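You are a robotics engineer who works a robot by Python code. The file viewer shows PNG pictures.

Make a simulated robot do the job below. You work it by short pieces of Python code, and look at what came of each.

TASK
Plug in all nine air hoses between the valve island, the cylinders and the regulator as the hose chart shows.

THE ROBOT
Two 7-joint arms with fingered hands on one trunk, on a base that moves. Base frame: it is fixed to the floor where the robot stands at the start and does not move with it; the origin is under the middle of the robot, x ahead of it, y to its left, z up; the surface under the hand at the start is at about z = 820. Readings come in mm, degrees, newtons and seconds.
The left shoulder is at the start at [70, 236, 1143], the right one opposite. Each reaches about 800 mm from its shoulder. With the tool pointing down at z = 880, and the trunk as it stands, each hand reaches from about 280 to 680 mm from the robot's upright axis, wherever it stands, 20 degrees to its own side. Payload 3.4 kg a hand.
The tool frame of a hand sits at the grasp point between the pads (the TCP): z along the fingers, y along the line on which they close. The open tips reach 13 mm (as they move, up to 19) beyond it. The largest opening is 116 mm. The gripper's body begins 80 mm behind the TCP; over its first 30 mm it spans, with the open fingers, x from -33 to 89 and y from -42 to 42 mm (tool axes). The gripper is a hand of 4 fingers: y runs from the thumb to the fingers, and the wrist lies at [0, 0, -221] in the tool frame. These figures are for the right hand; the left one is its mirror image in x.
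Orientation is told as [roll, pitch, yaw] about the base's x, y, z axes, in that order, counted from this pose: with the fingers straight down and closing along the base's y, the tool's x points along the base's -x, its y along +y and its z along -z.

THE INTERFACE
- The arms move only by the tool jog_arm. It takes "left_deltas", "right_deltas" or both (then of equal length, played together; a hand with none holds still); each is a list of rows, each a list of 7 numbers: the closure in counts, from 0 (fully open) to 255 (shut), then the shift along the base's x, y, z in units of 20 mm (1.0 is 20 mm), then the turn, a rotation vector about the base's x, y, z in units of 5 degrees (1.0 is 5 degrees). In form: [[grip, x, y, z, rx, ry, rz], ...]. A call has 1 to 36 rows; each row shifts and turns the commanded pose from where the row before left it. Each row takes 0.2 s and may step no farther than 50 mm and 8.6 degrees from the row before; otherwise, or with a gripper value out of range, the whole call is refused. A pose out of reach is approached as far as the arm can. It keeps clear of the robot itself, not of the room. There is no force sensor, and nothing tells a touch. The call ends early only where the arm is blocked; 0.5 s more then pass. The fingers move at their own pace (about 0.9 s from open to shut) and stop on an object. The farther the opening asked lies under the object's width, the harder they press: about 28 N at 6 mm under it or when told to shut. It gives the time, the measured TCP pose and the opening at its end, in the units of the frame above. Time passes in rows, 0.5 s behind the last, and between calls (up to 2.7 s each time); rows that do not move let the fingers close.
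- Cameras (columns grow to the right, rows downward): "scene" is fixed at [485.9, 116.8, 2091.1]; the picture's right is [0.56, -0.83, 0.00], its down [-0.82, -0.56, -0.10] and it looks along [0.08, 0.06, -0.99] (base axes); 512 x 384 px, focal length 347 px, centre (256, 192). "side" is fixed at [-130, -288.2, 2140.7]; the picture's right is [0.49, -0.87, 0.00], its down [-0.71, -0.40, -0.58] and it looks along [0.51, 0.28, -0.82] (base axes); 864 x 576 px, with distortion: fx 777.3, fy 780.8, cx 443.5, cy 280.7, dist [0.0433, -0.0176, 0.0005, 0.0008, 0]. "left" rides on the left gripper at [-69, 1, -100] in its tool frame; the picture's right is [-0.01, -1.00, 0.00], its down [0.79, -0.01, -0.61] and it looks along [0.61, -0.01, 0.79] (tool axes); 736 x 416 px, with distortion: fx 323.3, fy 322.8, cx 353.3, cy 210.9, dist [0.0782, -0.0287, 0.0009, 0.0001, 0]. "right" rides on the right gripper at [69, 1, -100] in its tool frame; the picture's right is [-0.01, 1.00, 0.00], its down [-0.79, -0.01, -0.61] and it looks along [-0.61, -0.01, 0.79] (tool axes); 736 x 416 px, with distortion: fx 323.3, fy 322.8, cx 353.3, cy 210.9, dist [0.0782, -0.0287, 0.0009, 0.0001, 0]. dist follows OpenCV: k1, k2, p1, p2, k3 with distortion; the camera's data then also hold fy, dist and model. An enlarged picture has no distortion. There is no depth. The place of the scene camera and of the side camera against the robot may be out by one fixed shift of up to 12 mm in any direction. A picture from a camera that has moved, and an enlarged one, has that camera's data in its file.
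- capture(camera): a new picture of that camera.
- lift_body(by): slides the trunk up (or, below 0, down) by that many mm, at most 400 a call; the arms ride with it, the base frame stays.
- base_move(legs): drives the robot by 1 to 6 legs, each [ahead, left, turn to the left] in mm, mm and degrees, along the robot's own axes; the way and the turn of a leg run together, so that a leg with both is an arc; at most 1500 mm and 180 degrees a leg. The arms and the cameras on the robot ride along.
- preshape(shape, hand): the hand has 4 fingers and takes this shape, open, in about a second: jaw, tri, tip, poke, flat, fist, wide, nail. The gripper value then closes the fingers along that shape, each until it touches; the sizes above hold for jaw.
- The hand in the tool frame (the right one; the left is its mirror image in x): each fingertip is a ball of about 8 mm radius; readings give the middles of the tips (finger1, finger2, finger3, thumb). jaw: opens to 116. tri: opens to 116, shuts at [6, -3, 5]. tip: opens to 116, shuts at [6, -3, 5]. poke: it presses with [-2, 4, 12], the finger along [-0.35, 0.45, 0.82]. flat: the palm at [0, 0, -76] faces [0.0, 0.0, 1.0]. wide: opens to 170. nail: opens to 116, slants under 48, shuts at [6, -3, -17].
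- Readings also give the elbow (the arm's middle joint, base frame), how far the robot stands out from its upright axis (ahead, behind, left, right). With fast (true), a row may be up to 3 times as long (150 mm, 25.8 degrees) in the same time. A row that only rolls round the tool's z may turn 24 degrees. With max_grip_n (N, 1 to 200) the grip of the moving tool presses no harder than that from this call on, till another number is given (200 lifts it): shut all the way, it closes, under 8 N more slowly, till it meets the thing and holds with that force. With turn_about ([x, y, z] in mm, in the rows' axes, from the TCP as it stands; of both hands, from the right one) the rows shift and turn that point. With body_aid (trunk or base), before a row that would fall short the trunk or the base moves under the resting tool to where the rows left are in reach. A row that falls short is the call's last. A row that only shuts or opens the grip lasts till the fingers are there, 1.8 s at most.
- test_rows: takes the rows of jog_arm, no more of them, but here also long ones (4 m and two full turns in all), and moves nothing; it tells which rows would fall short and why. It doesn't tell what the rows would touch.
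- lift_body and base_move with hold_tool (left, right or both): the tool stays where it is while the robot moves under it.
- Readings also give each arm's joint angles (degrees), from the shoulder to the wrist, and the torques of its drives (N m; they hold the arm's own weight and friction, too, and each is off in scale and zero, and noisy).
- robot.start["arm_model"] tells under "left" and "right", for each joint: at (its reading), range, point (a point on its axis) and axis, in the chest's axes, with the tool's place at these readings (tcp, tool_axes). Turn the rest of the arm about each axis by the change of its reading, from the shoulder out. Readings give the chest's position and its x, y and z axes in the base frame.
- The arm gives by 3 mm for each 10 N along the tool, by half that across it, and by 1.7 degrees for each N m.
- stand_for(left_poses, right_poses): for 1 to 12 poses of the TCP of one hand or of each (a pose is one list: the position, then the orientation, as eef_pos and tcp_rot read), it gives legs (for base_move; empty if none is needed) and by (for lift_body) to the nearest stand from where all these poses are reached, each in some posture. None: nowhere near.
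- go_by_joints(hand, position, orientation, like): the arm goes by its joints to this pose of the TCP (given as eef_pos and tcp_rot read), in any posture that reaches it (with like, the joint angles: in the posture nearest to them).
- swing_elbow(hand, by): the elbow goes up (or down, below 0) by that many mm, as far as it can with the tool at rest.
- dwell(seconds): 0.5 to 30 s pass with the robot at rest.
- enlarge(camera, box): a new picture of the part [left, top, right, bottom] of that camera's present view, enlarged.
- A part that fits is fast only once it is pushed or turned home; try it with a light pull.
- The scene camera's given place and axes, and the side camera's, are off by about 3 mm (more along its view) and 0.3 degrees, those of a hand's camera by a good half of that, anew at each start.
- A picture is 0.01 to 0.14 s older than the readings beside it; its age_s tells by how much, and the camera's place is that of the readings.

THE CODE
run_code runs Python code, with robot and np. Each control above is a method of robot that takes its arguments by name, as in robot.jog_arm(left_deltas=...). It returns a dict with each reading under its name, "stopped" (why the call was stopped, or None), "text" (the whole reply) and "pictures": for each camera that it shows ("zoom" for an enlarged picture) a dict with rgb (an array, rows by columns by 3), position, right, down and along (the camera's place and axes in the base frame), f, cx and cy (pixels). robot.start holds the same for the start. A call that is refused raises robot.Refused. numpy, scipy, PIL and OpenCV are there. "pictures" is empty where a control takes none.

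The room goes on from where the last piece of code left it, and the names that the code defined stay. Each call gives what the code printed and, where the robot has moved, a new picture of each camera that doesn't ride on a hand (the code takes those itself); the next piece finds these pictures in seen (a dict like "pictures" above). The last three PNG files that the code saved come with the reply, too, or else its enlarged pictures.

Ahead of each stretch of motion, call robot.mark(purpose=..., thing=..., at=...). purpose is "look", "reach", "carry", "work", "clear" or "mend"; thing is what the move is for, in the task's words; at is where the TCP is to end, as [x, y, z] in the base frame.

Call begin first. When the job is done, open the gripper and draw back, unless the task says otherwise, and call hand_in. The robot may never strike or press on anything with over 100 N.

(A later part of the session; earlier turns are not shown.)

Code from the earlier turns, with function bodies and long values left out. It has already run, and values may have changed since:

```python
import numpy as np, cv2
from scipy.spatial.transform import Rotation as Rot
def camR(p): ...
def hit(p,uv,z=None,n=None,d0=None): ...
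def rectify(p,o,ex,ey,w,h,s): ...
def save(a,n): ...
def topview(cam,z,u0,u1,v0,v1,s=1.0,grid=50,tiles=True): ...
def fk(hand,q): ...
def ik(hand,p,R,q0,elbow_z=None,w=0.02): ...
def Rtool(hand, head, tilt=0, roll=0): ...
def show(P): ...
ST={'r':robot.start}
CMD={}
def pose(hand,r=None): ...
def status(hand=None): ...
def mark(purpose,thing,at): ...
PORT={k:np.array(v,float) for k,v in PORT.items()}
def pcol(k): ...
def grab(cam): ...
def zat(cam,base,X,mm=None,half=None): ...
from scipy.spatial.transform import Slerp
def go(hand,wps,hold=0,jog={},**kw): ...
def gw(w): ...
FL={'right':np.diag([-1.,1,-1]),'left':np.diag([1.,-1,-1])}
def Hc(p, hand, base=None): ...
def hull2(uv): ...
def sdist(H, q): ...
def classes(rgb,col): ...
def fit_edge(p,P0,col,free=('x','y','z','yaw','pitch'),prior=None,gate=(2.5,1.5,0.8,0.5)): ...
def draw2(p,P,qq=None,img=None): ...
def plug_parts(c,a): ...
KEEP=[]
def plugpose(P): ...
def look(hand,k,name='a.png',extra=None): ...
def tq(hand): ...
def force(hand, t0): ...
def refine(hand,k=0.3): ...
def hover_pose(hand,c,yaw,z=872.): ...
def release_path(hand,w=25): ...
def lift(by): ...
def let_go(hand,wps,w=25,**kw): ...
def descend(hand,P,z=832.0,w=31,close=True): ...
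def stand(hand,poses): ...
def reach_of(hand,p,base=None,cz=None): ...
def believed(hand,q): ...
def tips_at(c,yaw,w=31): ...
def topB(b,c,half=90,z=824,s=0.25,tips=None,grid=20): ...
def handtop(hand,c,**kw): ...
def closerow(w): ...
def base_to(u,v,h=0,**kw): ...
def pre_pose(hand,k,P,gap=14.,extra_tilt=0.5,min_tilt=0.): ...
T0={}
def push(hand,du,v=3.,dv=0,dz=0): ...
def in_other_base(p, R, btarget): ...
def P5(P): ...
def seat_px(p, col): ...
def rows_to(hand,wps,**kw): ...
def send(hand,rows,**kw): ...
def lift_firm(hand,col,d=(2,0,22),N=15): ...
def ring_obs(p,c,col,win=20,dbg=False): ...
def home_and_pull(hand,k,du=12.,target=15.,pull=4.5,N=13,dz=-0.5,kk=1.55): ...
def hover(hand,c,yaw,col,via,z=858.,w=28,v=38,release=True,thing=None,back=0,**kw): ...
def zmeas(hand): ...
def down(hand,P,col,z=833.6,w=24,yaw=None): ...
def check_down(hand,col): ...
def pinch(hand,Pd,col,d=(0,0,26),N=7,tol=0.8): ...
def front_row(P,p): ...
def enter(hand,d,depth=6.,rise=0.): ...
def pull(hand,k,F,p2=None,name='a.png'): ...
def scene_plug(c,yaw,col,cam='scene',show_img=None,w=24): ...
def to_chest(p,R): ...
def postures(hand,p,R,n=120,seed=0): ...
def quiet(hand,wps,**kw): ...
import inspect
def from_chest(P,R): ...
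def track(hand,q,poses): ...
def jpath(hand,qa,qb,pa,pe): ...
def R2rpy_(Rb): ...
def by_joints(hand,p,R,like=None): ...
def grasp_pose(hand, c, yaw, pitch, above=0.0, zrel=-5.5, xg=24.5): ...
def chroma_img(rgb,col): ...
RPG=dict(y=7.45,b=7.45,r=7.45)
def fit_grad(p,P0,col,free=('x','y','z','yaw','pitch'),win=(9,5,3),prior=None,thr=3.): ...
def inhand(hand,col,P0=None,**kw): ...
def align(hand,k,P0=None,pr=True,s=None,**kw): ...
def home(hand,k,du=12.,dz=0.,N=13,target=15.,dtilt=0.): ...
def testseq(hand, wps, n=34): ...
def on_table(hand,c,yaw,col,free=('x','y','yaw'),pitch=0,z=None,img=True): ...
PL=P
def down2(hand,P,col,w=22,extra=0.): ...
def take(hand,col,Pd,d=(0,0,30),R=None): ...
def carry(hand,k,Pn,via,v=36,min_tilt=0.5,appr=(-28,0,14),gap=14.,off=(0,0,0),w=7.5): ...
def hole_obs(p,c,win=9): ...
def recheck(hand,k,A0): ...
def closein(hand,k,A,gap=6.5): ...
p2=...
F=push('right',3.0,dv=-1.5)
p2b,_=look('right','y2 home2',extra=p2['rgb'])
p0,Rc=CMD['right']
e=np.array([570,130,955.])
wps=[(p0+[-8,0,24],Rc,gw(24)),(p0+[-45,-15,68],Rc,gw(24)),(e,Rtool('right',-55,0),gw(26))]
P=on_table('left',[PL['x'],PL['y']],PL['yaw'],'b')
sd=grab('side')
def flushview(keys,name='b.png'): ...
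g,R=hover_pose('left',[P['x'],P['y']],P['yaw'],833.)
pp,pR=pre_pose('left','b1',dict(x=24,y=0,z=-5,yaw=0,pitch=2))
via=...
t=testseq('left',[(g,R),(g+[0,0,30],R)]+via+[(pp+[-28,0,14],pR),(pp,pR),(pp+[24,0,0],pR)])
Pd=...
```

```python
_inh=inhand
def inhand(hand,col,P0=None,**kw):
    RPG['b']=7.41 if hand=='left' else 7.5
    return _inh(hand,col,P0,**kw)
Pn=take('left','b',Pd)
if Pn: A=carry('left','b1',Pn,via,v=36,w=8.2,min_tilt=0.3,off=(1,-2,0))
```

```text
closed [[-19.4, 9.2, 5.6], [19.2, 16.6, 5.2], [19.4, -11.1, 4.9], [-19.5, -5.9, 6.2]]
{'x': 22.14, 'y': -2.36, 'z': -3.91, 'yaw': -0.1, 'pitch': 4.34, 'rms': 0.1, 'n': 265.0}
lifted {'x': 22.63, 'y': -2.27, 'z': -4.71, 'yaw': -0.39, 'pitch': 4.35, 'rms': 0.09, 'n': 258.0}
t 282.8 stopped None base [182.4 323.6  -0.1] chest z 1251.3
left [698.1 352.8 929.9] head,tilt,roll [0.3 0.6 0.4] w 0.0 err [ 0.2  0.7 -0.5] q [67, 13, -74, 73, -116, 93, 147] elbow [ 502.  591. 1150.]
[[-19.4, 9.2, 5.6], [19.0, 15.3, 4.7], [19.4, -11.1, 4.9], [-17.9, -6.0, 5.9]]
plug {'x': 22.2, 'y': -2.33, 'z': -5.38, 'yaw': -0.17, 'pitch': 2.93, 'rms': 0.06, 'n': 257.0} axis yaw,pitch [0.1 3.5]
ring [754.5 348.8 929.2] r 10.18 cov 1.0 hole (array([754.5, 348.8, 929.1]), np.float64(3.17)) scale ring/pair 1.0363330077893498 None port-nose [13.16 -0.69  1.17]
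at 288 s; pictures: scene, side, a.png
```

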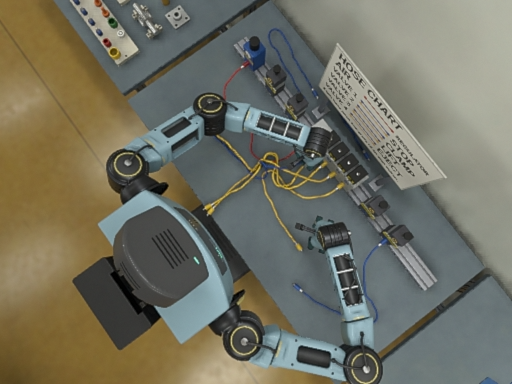

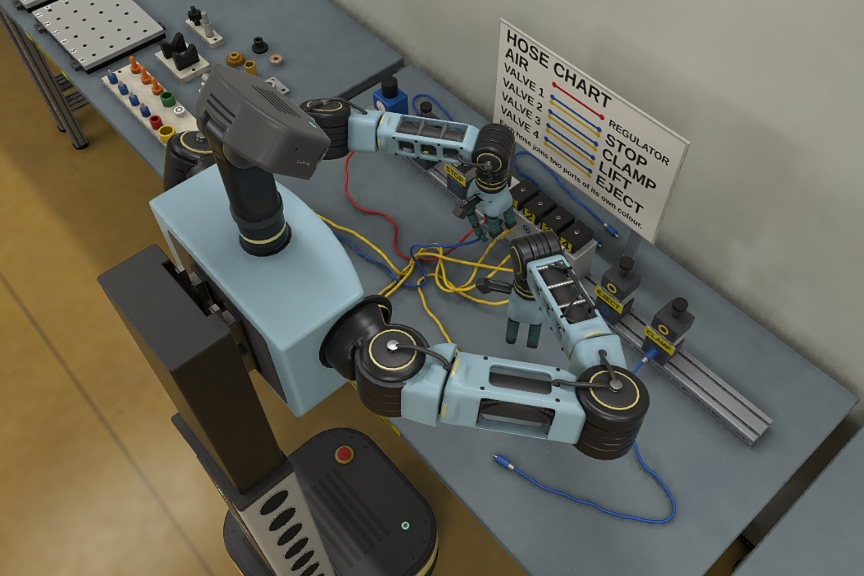

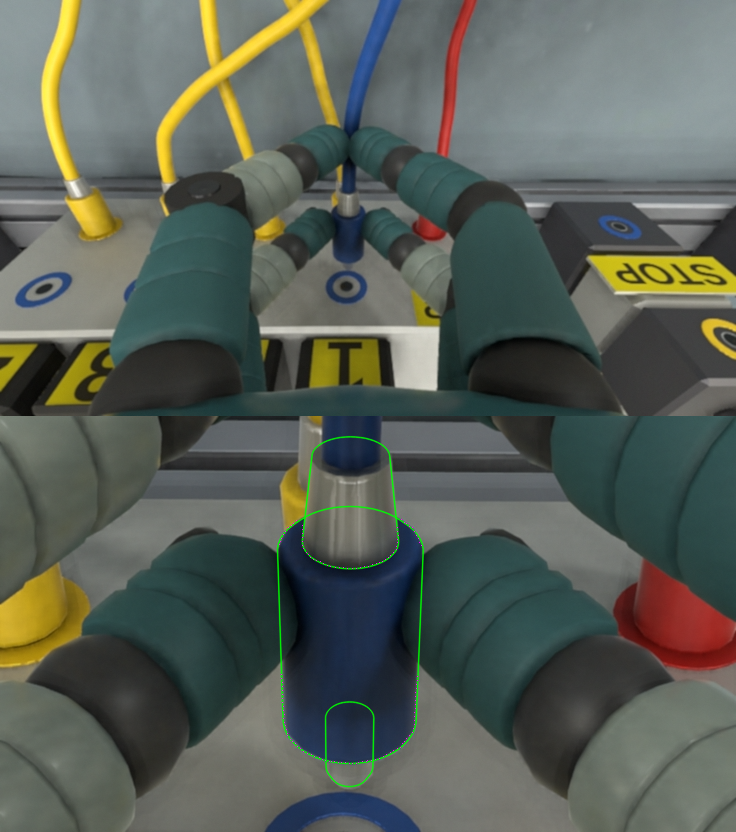

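```python
bb=KEEP[-1][4]; c=A['ring']['X']+[0,-141,0]; h=hole_obs(zat('left',bb,c,mm=22),c); print(None if h is None else (h['X'].round(2),h['r'],h['cov'],144/(A['ring']['X'][1]-h['X'][1])),A['s'])
if h is not None and h['cov']>0.6:
    s=144/(A['ring']['X'][1]-h['X'][1]); A['port']=A['port']*s/A['s']; A['s']=s; A['d']=A['port']-A['tip']; print(A['d'])
A2=closein('left','b1',A)
```

```text
(array([754.5 , 208.8 , 929.34]), np.float64(3.159496367023253), np.float64(1.0), np.float64(1.0285927541286337)) 1.025433105452545
[13.56392877 -0.69335893  0.85071137]
plug {'x': 22.46, 'y': -2.42, 'z': -6.5, 'yaw': -0.28, 'pitch': 1.87, 'rms': 0.06, 'n': 254.0} dead reckoned [ 5.69 -1.    1.66]
ring r 10.49 cov 0.85 seen [5.69 0.56 1.52]
hole r 3.27 cov 0.99 seen [5.69 0.55 1.28]
d [5.59 0.55 1.37]
at 296 s; pictures: scene, side, a.png
```

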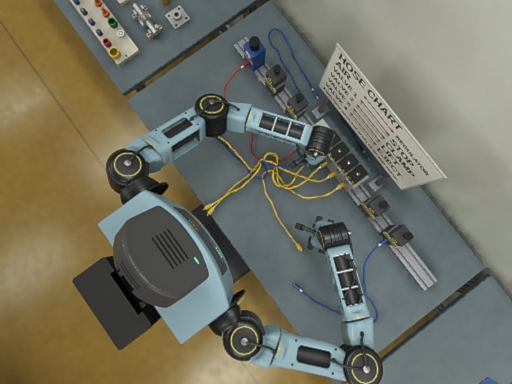

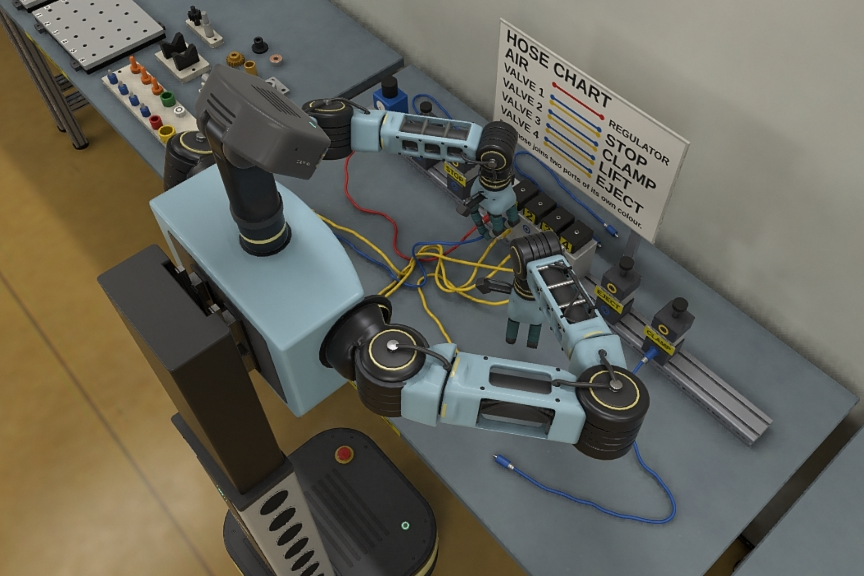

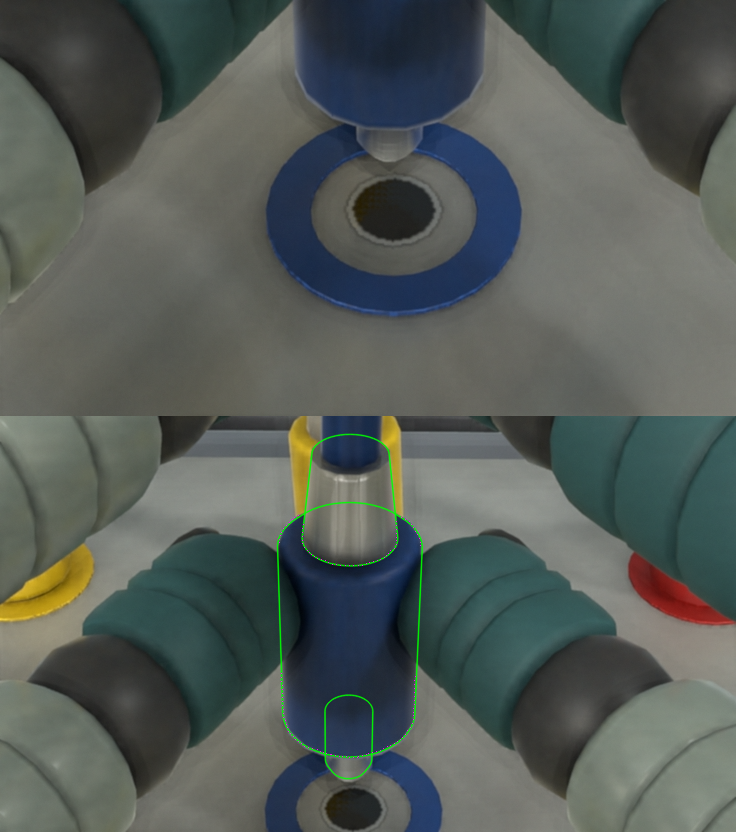

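```python
F=enter('left',A2['d']+[0,0,0.2],depth=6.5,rise=0.4); p1,b1=look('left','b1 in')
```

```text
t 299.8 stopped None base [182.3 323.6  -0.1] chest z 1252.1
left [715.4 352.2 934. ] head,tilt,roll [0.2 0.5 0.3] w 0.0 err [-1.6  0.2  0.8] q [68, 10, -74, 66, -115, 92, 143] elbow [ 505.  578. 1157.]
[[-19.4, 9.2, 5.6], [19.0, 15.3, 4.7], [18.8, -10.0, 4.6], [-17.9, -6.0, 5.9]] F [ 8.  -0.1 -0.3]
at 300 s; pictures: scene, side, a.png
```

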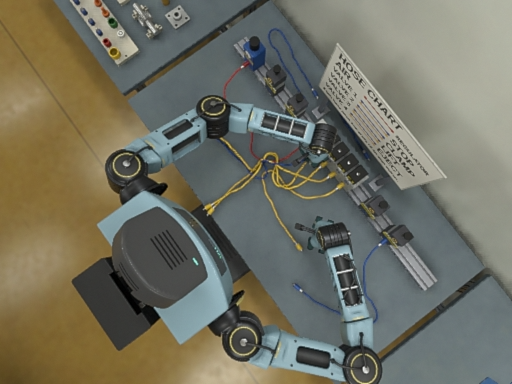

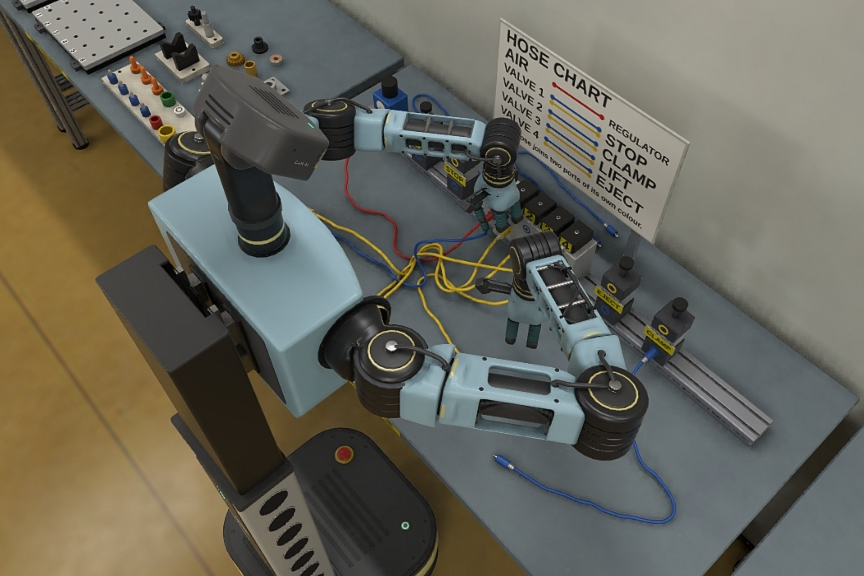

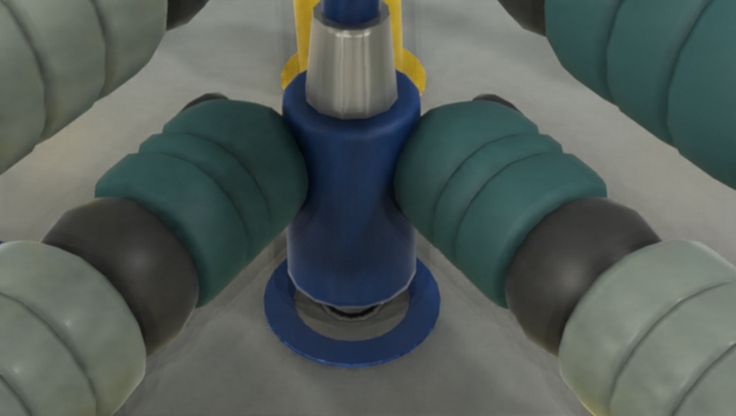

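```python
F,p2=home('left','b1',du=12.,dz=-0.6,target=18)
```

```text
home F [20.7 -1.5 -2.8] [722.  352.2 934.5] [0.  0.2 0.4]
at 301 s; pictures: scene, side, a.png
```

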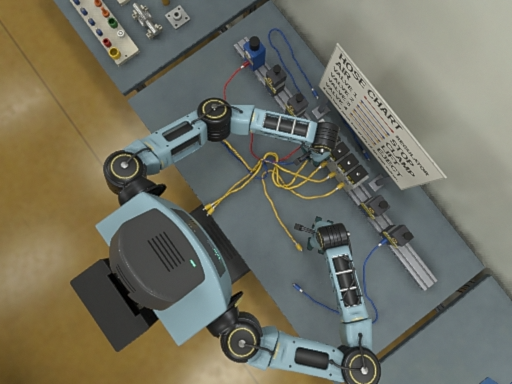

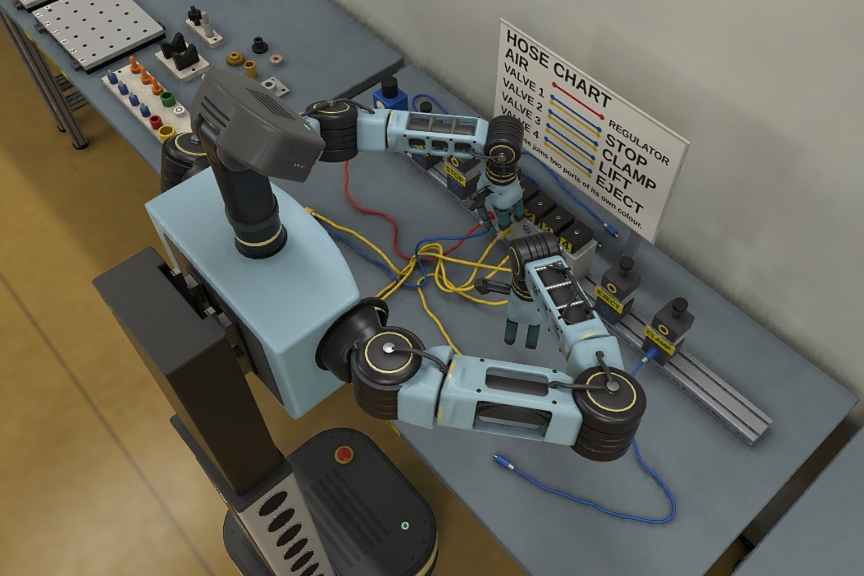

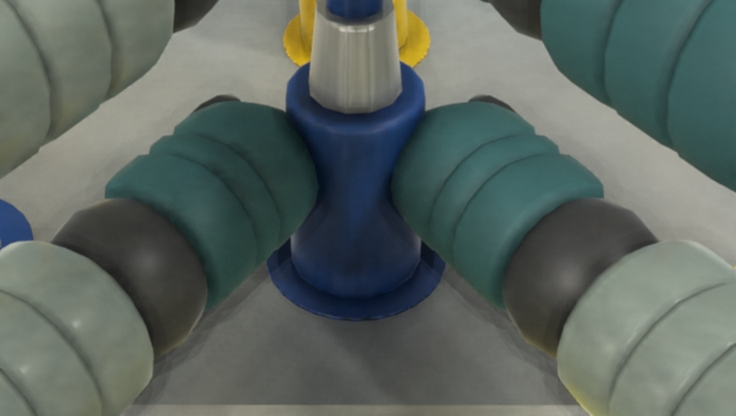

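```python
F2=pull('left','b1',F,p2)
im=topview('scene',828,280,800,150,850,s=0.6,tiles=6); save(im,'top.png')
```

```text
push -12.0 F [-2.6  0.4 -3.7] tcp [720.5 351.2 933.7] None
at 302 s; pictures: scene, side, a.png, top.png
```

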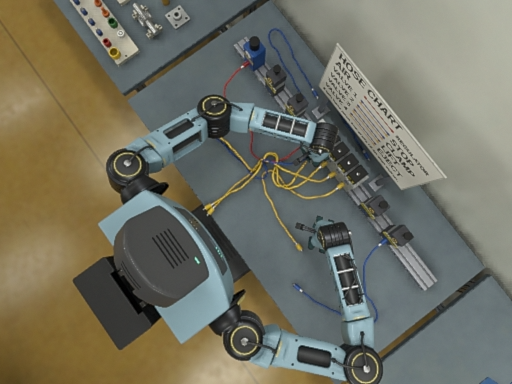

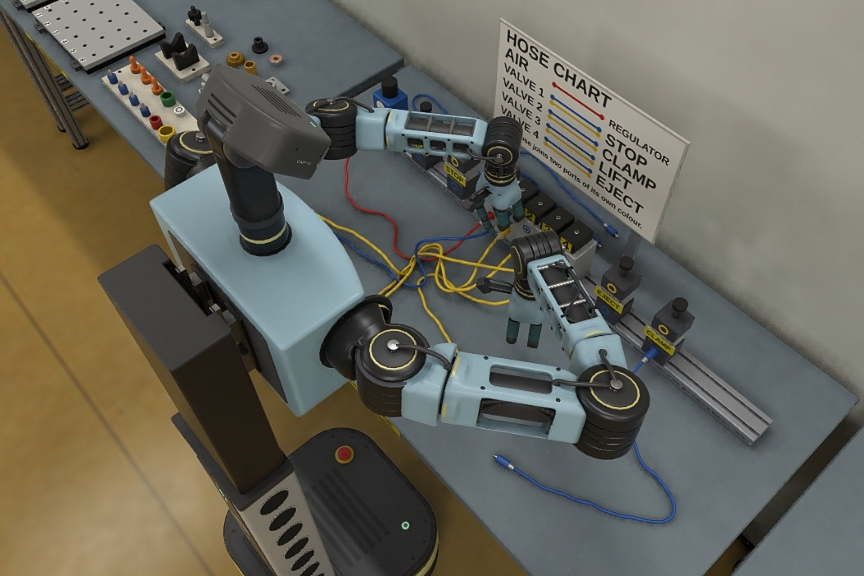

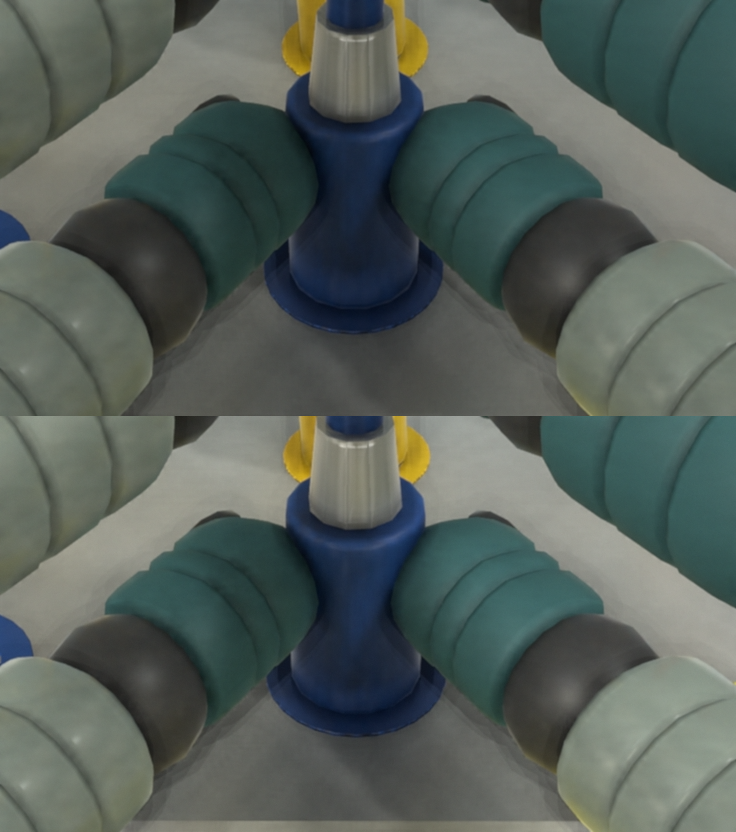

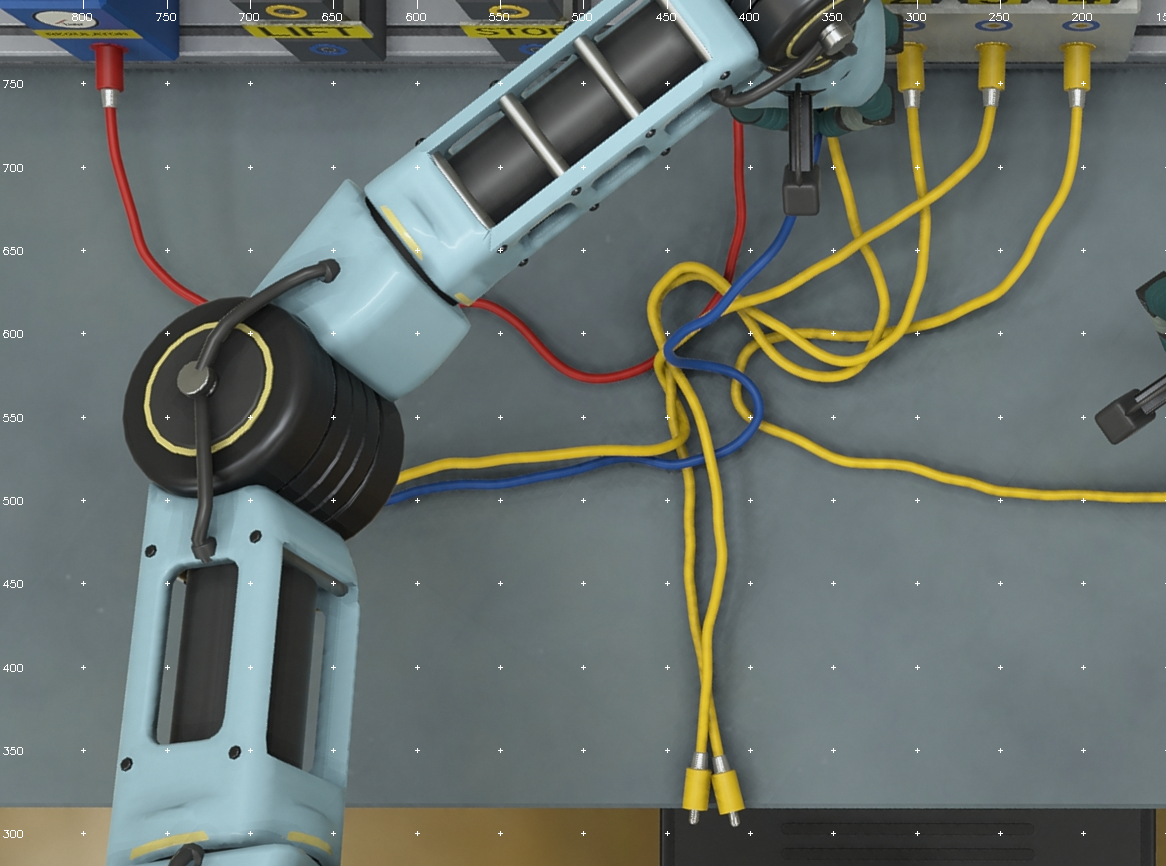

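```python
q0=np.array(ST['r']['left_joint angles']); p0,Rc=CMD['left']
def sim(hand,qa,qb,n=11):
    for t in np.linspace(0,1,n):
        P_,R_,pts,_=fk(hand,qa+(qb-qa)*t); Pp,Rr=from_chest(P_,R_)
        print(round(t,1),Pp.round(0),'tool z',Rr[:,2].round(2),'wrist',(Pp-221*Rr[:,2]).round(0),'elbow',from_chest(pts[3],np.eye(3))[0].round(0))
ps=[(p0+(np.array([620,470,990])-p0)*t,Rc) for t in np.linspace(0.1,1,10)]
qa,e=track('left',q0,ps)[-1]; print(qa.round(0))
pe=np.array([470,700,915.]); S=postures('left',pe,Rtool('left',103,0),n=150); S=S[(S[:,5]<-10)&(S[:,0]>30)&(S[:,0]<110)&(S[:,2]<-40)]; S=S[np.argsort(S[:,0])]
for s in S[::max(1,len(S)//6)]: print(s[:7].round(0),jpath('left',qa,s[:7],ps[-1][0],pe))
qb=S[np.abs(S[:,0]-70).argmin(),:7]; sim('left',qa,qb)
```

```text
[  64.   43.  -67.  110. -107.  100.  152.]
[ 35. 103. -65. 133.  77. -61.  49.] [268.  84. 915.]
[ 40. 103. -70. 133.  77. -62.  48.] [272.  84. 915.]
[ 49. 102. -78. 133.  76. -64.  48.] [276.  83. 915.]
[ 63. 102. -91. 133.  75. -66.  47.] [280.  82. 915.]
[  78.  102. -104.  133.   74.  -69.   46.] [283.  80. 915.]
[  90.  103. -115.  133.   72.  -72.   45.] [284.  79. 915.]
0.0 [620. 470. 990.] tool z [ 0.01  0.   -1.  ] wrist [ 619.  470. 1211.] elbow [ 454.  722. 1165.]
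0.1 [584. 423. 993.] tool z [-0.13 -0.33 -0.94] wrist [ 613.  495. 1200.] elbow [ 439.  744. 1175.]
0.2 [ 562.  382. 1023.] tool z [-0.2  -0.63 -0.75] wrist [ 606.  521. 1189.] elbow [ 421.  763. 1185.]
0.3 [ 570.  358. 1069.] tool z [-0.12 -0.86 -0.5 ] wrist [ 597.  547. 1180.] elbow [ 401.  781. 1196.]
0.4 [ 607.  362. 1109.] tool z [ 0.1  -0.96 -0.28] wrist [ 585.  573. 1171.] elbow [ 380.  796. 1206.]
0.5 [ 661.  400. 1127.] tool z [ 0.41 -0.9  -0.17] wrist [ 571.  599. 1163.] elbow [ 356.  809. 1216.]
0.6 [ 707.  469. 1110.] tool z [ 0.69 -0.7  -0.21] wrist [ 555.  623. 1156.] elbow [ 331.  819. 1225.]
0.7 [ 717.  555. 1061.] tool z [ 0.82 -0.41 -0.4 ] wrist [ 537.  646. 1150.] elbow [ 305.  826. 1234.]
0.8 [677. 635. 996.] tool z [ 0.73 -0.15 -0.67] wrist [ 516.  667. 1145.] elbow [ 277.  831. 1242.]
0.9 [588. 687. 940.] tool z [ 0.43  0.01 -0.9 ] wrist [ 494.  685. 1140.] elbow [ 249.  832. 1249.]
1.0 [470. 700. 915.] tool z [ 0. -0. -1.] wrist [ 470.  700. 1136.] elbow [ 221.  830. 1254.]
at 302 s; pictures: none, as the robot has not moved
```

```python
def lean(R,dirdeg,ang):
    ax=np.array([np.sin(np.radians(dirdeg)),-np.cos(np.radians(dirdeg)),0]); return Rot.from_rotvec(ax*np.radians(ang)).as_matrix()@R
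def swing(hand,qa,qb,pa,pe):
    out=[]
    for t in np.linspace(0,1,21):
        Pp,Rr=from_chest(*fk(hand,qa+(qb-qa)*t)[:2]); d=np.array(pe)-pa; s=np.clip((Pp-pa)@d/(d@d),0,1)
        out.append(np.r_[Pp,np.linalg.norm(Pp-pa-s*d)])
    out=np.array(out); return 'maxU %.0f at z %.0f, minV %.0f, minz %.0f dev %.0f'%(out[:,0].max(),out[out[:,0].argmax(),2],out[:,1].min(),out[:,2].min(),out[:,3].max())
print(lean(Rtool('left',0,0),0,20)[:,2])
for pa,la in [((600,470,965),25),((590,500,950),30),((570,540,940),25)]:
    pa=np.array(pa,float); Ra=lean(Rtool('left',0,0),-50,la)
    sl=Slerp([0,1],Rot.from_matrix([Rc,Ra])); ps=[(p0+(pa-p0)*t,sl([t]).as_matrix()[0]) for t in np.linspace(0.1,1,10)]
    qa,e=track('left',q0,ps)[-1]; print(pa,la,qa.round(0))
    for pe,le in [((500,690,915),20),((520,680,925),30)]:
        pe=np.array(pe,float); Re=lean(Rtool('left',103,0),-25,le); pc,Rc_=to_chest(pe,Re)
        qb,e=ik('left',pc,Rc_,np.array([63,102,-91,133,75,-45,47.])); print('    ',pe,le,qb.round(0),round(e,1),swing('left',qa,qb,pa,pe))
```

```text
[ 0.34202014  0.         -0.93969262]
[600. 470. 965.] 25 [  48.   64.  -63.  129. -115.   67.  151.]
     [500. 690. 915.] 20 [ 60. 110. -95. 135.  70. -40.  44.] 0.0 maxU 644 at z 1027, minV 408, minz 915 dev 111
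     [520. 680. 925.] 30 [ 61. 112. -98. 135.  68. -28.  43.] 0.0 maxU 626 at z 1032, minV 414, minz 925 dev 109
[590. 500. 950.] 30 [  43.   75.  -64.  132. -115.   53.  146.]
     [500. 690. 915.] 20 [ 60. 110. -95. 135.  70. -40.  44.] 0.0 maxU 639 at z 1025, minV 446, minz 915 dev 111
     [520. 680. 925.] 30 [ 61. 112. -98. 135.  68. -28.  43.] 0.0 maxU 621 at z 1015, minV 450, minz 925 dev 94
[570. 540. 940.] 25 [  44.   82.  -66.  132. -110.   53.  142.]
     [500. 690. 915.] 20 [ 60. 110. -95. 135.  70. -40.  44.] 0.0 maxU 634 at z 1023, minV 472, minz 915 dev 115
     [520. 680. 925.] 30 [ 61. 112. -98. 135.  68. -28.  43.] 0.0 maxU 617 at z 1013, minV 475, minz 925 dev 104
at 302 s; pictures: none, as the robot has not moved
```

```python
pa=np.array([590,500,965.]); Ra=lean(Rtool('left',0,0),-50,28)
wps=[(p0+[-8,0,22],Rc,gw(25)),(p0+[-45,20,50],Rc,gw(26)),(pa,Ra,gw(28))]
t=quiet('left',wps,v=38,blend=15); print(t)
if 'every row' in t:
    mark('reach','blue hose plug',[461,710,860]); let_go('left',wps,v=38,blend=15); status('left')
    pe=np.array([500,690,920.]); Re=lean(Rtool('left',103,0),-25,20)
    try: by_joints('left',pe,Re,[70,108,-103,135,70,-42,44])
    except robot.Refused as e: print('refused',e)
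    im=topview('scene',828,380,600,560,800,s=0.3,tiles=6); save(im,'top.png')
```

```text
7 every row is in reach
t 305.4 stopped None base [182.3 323.6  -0.1] chest z 1250.3
left [591.1 500.4 964.4] head,tilt,roll [ -3.3  19.  -21. ] w 29.0 err [ 1.1  0.4 -0.6] q [43, 74, -60, 132, -113, 59, 147] elbow [ 328.  816. 1189.]
t 308.9 stopped None base [182.3 323.6  -0.1] chest z 1255.3
left [501.  691.3 921.1] head,tilt,roll [104.8 -12.8 -15.5] w 29.1 err [0. 0. 0.] q [65, 110, -98, 135, 70, -42, 44] elbow [ 185.  827. 1280.]
at 309 s; pictures: scene, side, top.png
```

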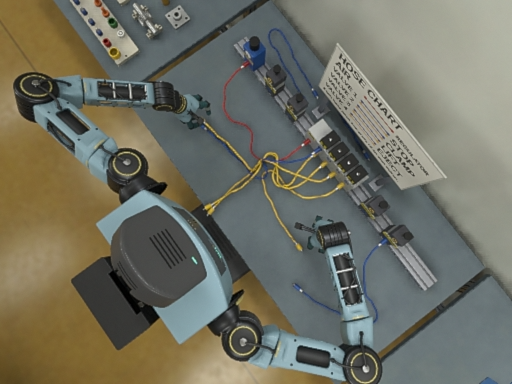

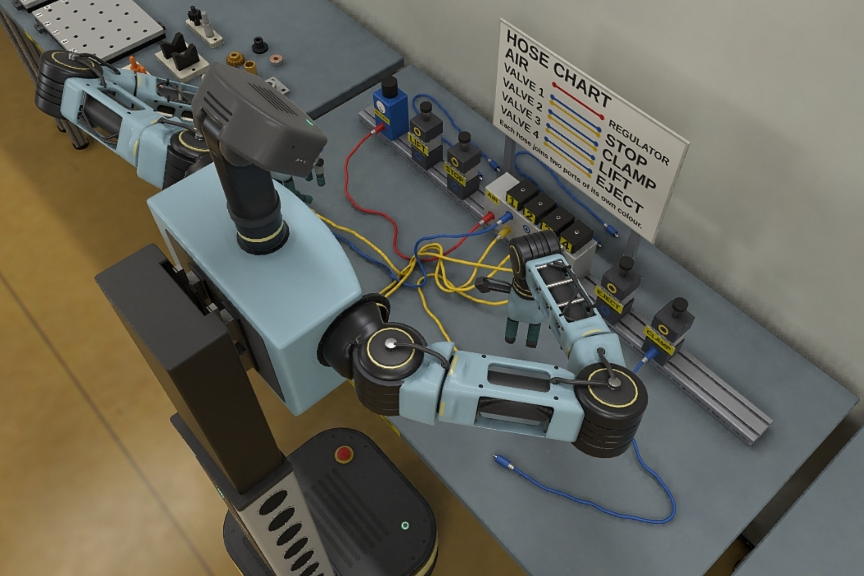

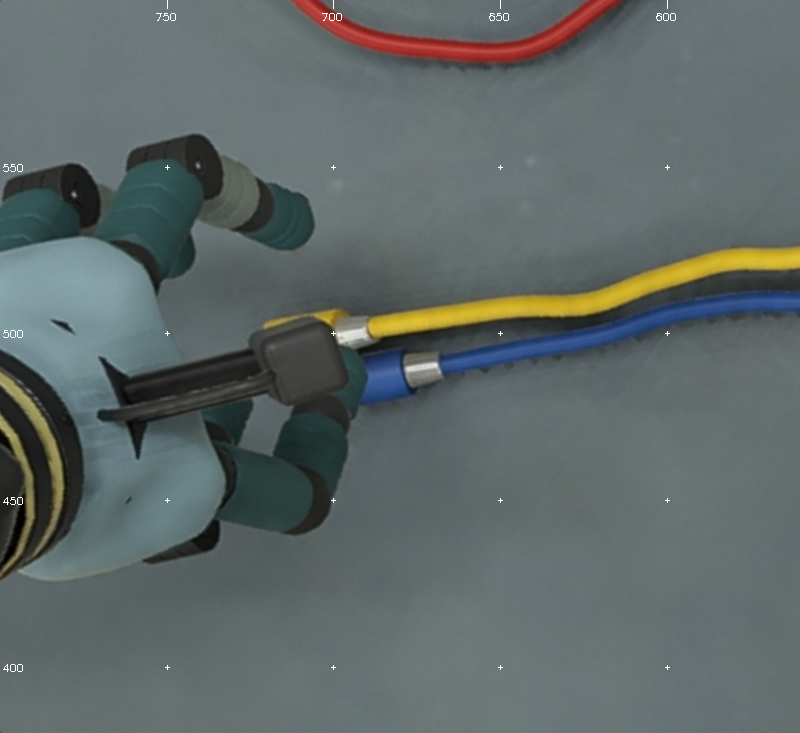

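```python
b=believed('left',grab('left')); p=believed('left',zat('left',b,np.array([490,680,840.]),mm=60))
Pb,qq=fit_grad(p,dict(x=486,y=690,z=828,yaw=102,pitch=0),'b',free=('x','y','yaw'),win=(25,14,7,3)); print(show(Pb))
save(np.vstack([b['rgb'],draw2(p,Pb,qq)]),'a.png')
```

```text
Traceback (most recent call last):
  File "code117", line 45, in fit_grad
    s=least_squares(f,v,loss='cauchy',f_scale=0.12,x_scale=[1 if k in'xyz' else 3 for k in free],jac=lambda v:np.stack([(f(v+e*0.03)-f(v-e*0.03))/0.06 for e in np.eye(len(v))],1)); v=s.x
  File "code117", line 42, in f
    e=[dd(v,qq)]
       ~~^^^^^^
  File "code117", line 17, in dd
    return np.maximum(sdist(hb,q),-sdist(occ,q))/sc
                      ~~~~~^^^^^^
  File "code22", line 14, in sdist
    return ((q[:,None,:]-A[None])*N[None]).sum(-1).max(1)
             ~^^^^^^^^^^
IndexError: too many indices for array: array is 1-dimensional, but 2 were indexed
at 309 s; pictures: 1031_zoom.png
```

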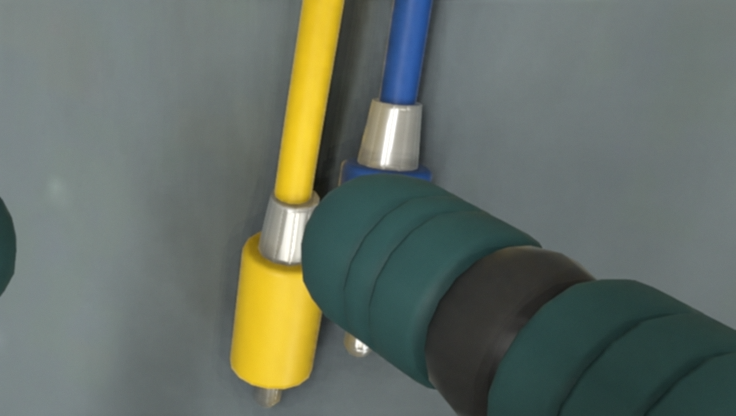

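```python
for uv in [(402,102),(390,165),(358,348),(412,0)]: print('blue',hit(p,uv,z=828).round(1))
c=hit(p,(277,315),z=838); Py,qq=fit_grad(p,dict(x=c[0],y=c[1],z=838,yaw=98,pitch=-3),'y',win=(14,7,3)); print(show(Py))
for uv in [(293,200),(310,100),(325,0)]: print('yellow hose',hit(p,uv,z=Py['z']+2).round(1))
save(np.vstack([b['rgb'],draw2(p,Py,qq)]),'a.png')
```

```text
blue [491.7 664.8 828. ]
blue [490.1 674.9 828. ]
blue [484.5 706.9 828. ]
blue [495.6 649.8 828. ]
{'x': 500.02, 'y': 703.95, 'z': 831.18, 'yaw': 97.76, 'pitch': -15.65, 'rms': 0.03, 'n': 182.0}
yellow hose [503.3 684.4 833.2]
yellow hose [505.7 668.2 833.2]
yellow hose [508.2 653.2 833.2]
at 309 s; pictures: a.png
```

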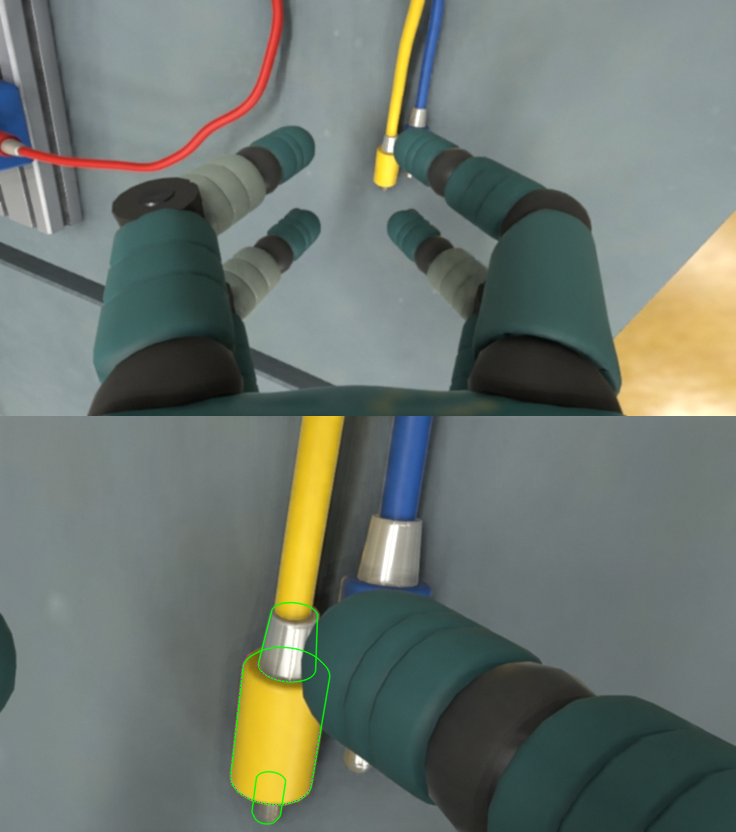

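```python
TILT=-1.8; c=[488,687]; yaw=100.5
g,R=hover_pose('left',c,yaw,833.4); n=np.array([-np.sin(np.radians(yaw)),np.cos(np.radians(yaw)),0])
pp,pR=pre_pose('left','STOPb',dict(x=24,y=0,z=-5,yaw=0,pitch=2))
viaS=[((530,650,915),Rtool('left',75,0)),((610,570,925),Rtool('left',25,0.5))]
t=testseq('left',[(g+n*17+[0,0,45],R),(g+n*17+[0,0,18],R),(g,R),(g+[0,0,30],R)]+viaS+[(pp+[-28,0,14],pR),(pp,pR),(pp+[24,0,0],pR)]); print(t)
if 'every row' in t:
    mark('reach','blue hose plug',g)
    go('left',[(g+n*17+[0,0,52],R,gw(22)),(g+n*17+[0,0,30],R,gw(22))],v=25,blend=8); status('left'); print(refine('left',0.7))
    b=believed('left',grab('left')); p=believed('left',zat('left',b,np.array([490,680,832.]),mm=45))
    save(np.vstack([b['rgb'],p['rgb']]),'a.png'); save(topB(b,[490,670],half=60,z=828,s=0.2),'b.png')
```

```text
18 every row is in reach
t 310.3 stopped None base [182.3 323.6  -0.1] chest z 1255.3
left [473.2 659.5 863.8] head,tilt,roll [100.4  -1.7   0. ] w 23.2 err [-2.6 -0.3  0.4] q [60, 91, -98, 130, 65, -60, 55] elbow [ 271.  833. 1237.]
[-2.6 -0.6  0.1]
at 310 s; pictures: scene, side, a.png, b.png
```

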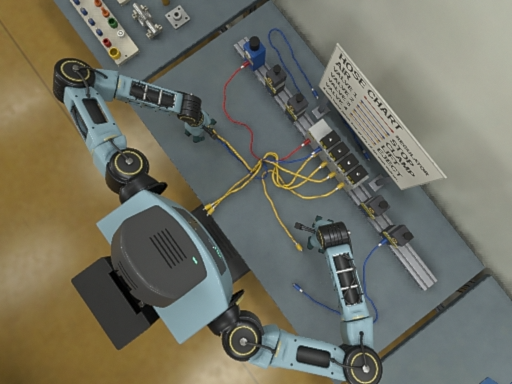

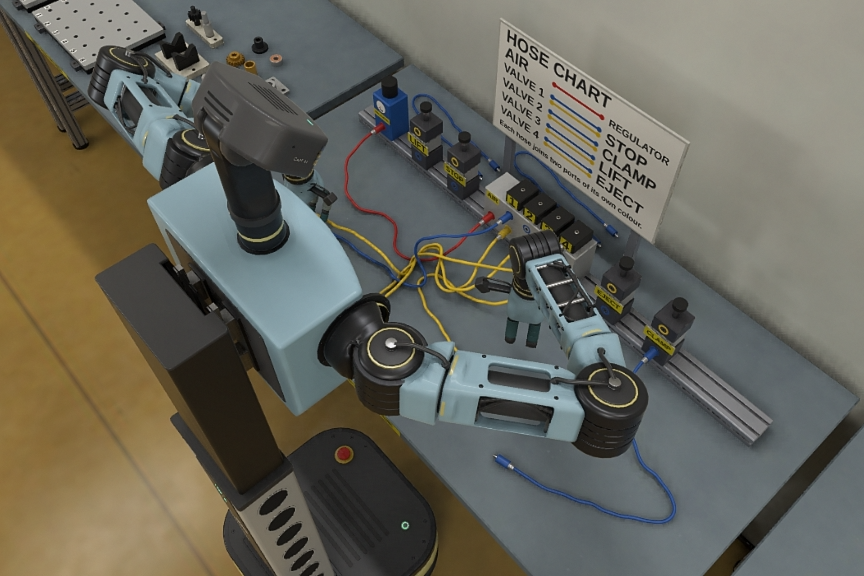

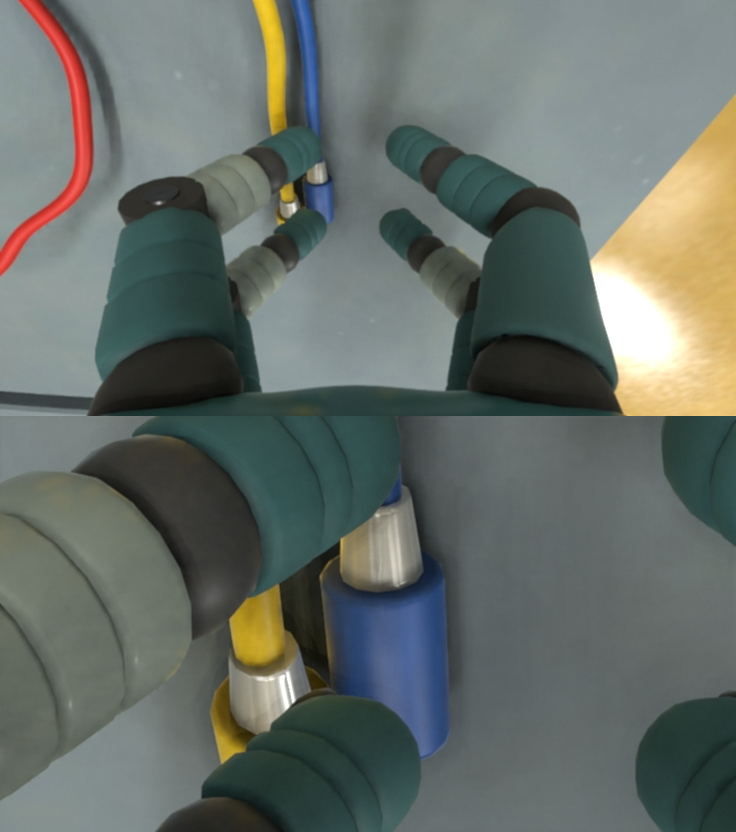

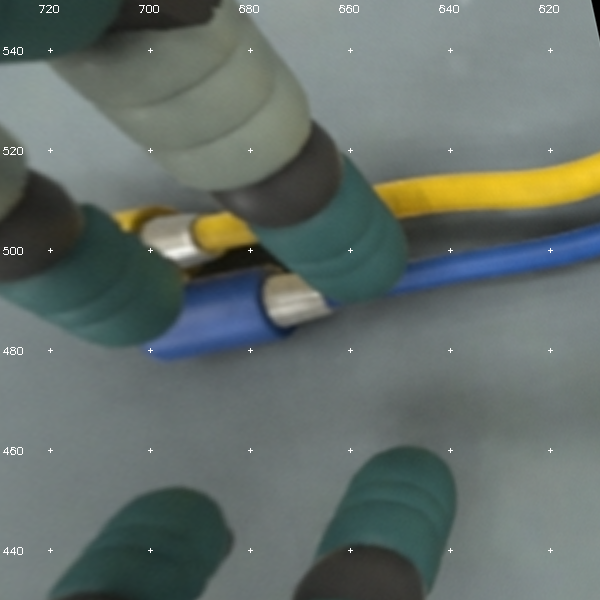

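```python
RPG['b']=7.41
Pb,qq=fit_grad(p,dict(x=487.5,y=687,z=828,yaw=100.5,pitch=0),'b',free=('x','y','yaw'),win=(14,7,3)); print(show(Pb))
g,R=hover_pose('left',[Pb['x'],Pb['y']],Pb['yaw'],833.0); T0['left']=tq('left')
go('left',[(g+n*18+[0,0,16.5],R),(g+n*9+[0,0,14],R),(g+n*3+[0,0,8.5],R),(g-n*0.5+[0,0,3],R),(g,R)],v=6,ease=False,blend=1.5)
Pd=check_down('left','b'); status('left')
```

```text
{'x': 487.18, 'y': 686.07, 'z': 828.0, 'yaw': 100.93, 'pitch': 0.0, 'rms': 0.07, 'n': 216.0}
down {'x': 26.54, 'y': -0.38, 'z': -7.23, 'yaw': -0.08, 'pitch': 3.74, 'rms': 0.07, 'n': 335.0} z 834.4 F [ 0.3 -0.2 -4.5]
t 312.2 stopped None base [182.3 323.6  -0.1] chest z 1254.2
left [491.5 661.5 834.6] head,tilt,roll [101.   -1.5  -0. ] w 23.0 err [-0.3 -0.6  1.6] q [58, 85, -98, 122, 64, -58, 56] elbow [ 292.  829. 1226.]
at 312 s; pictures: scene, side, a.png
```

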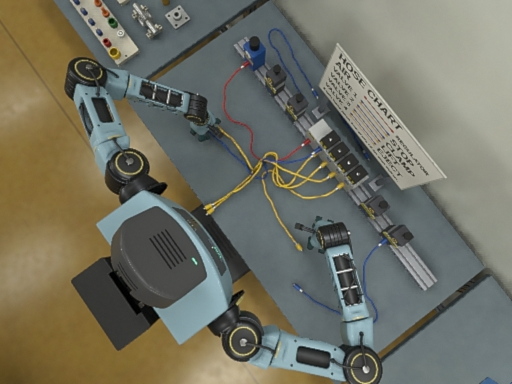

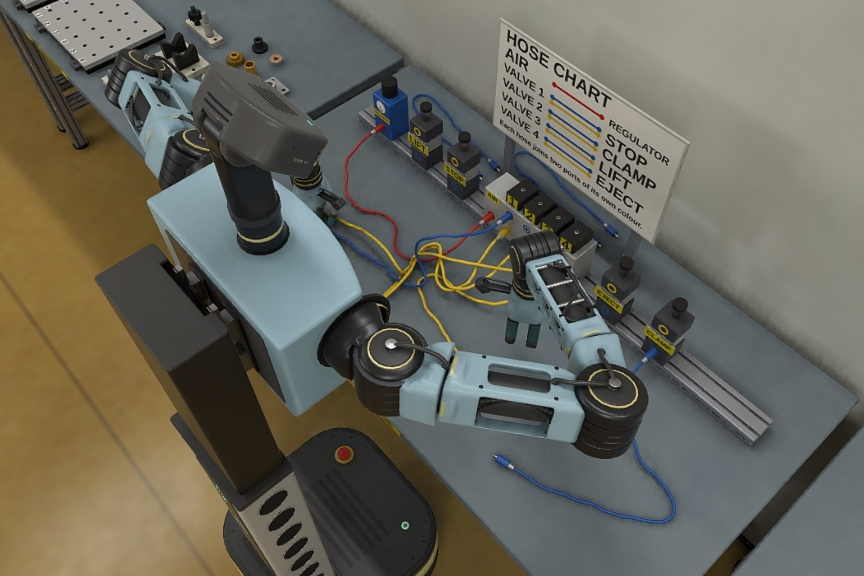

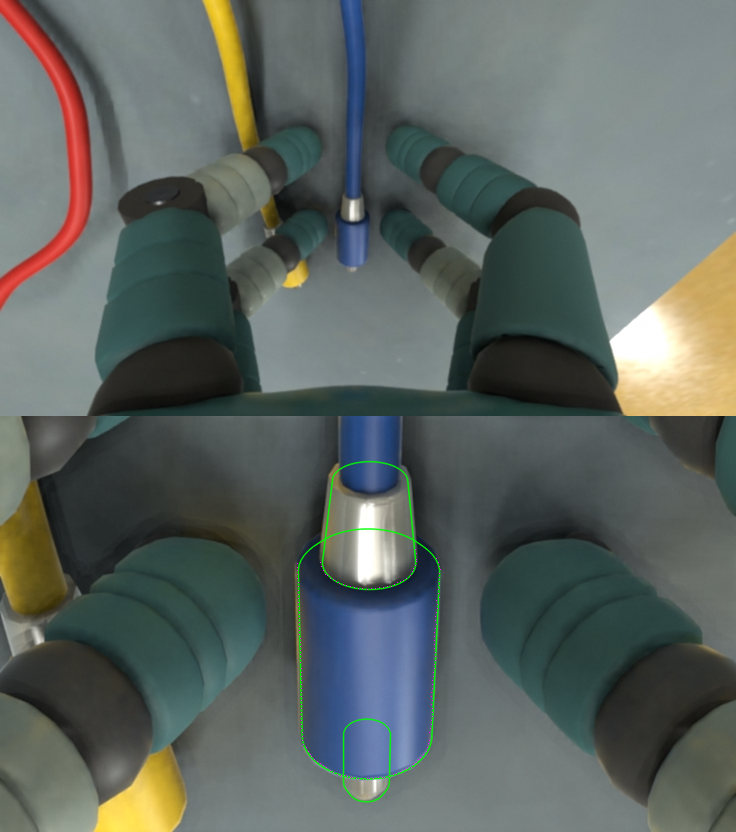

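```python
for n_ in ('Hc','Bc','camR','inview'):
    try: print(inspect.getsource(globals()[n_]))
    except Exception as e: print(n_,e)
BH={h:Hc(grab(h),h) for h in('left','right')}
def camnow(hand):
    t,R=pose(hand); M=R@FL[hand]; q=dict(BH[hand]); q['position']=t+M@q['position']
    for k in('right','down','along'): q[k]=M@q[k]
    return q
bb=grab('left'); q=camnow('left'); print(bb['position'],q['position'],bb['along'],q['along'])
pz=zat('left',q,np.array([487,686,828.]),mm=26); ph=Hc(pz,'left'); print(camR(pz).T@camR(ph),'\n',camR(bb).T@camR(BH['left']),pz['position'],ph['position'],BH['left']['position'])
save(pz['rgb'],'a.png')
```

```text
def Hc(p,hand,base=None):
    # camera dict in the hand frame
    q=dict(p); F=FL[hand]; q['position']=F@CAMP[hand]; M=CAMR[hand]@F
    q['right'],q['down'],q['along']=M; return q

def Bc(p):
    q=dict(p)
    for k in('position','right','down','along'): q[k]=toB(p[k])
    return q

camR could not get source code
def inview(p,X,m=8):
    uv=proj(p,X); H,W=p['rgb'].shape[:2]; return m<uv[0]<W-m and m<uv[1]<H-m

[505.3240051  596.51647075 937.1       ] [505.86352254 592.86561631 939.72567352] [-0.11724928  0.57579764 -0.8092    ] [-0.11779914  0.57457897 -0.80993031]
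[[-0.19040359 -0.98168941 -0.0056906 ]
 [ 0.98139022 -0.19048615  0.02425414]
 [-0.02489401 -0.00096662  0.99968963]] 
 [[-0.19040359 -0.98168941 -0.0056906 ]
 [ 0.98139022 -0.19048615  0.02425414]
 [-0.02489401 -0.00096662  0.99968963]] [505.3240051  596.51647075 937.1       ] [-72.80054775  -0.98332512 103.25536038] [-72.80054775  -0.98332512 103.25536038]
at 312 s; pictures: a.png
```

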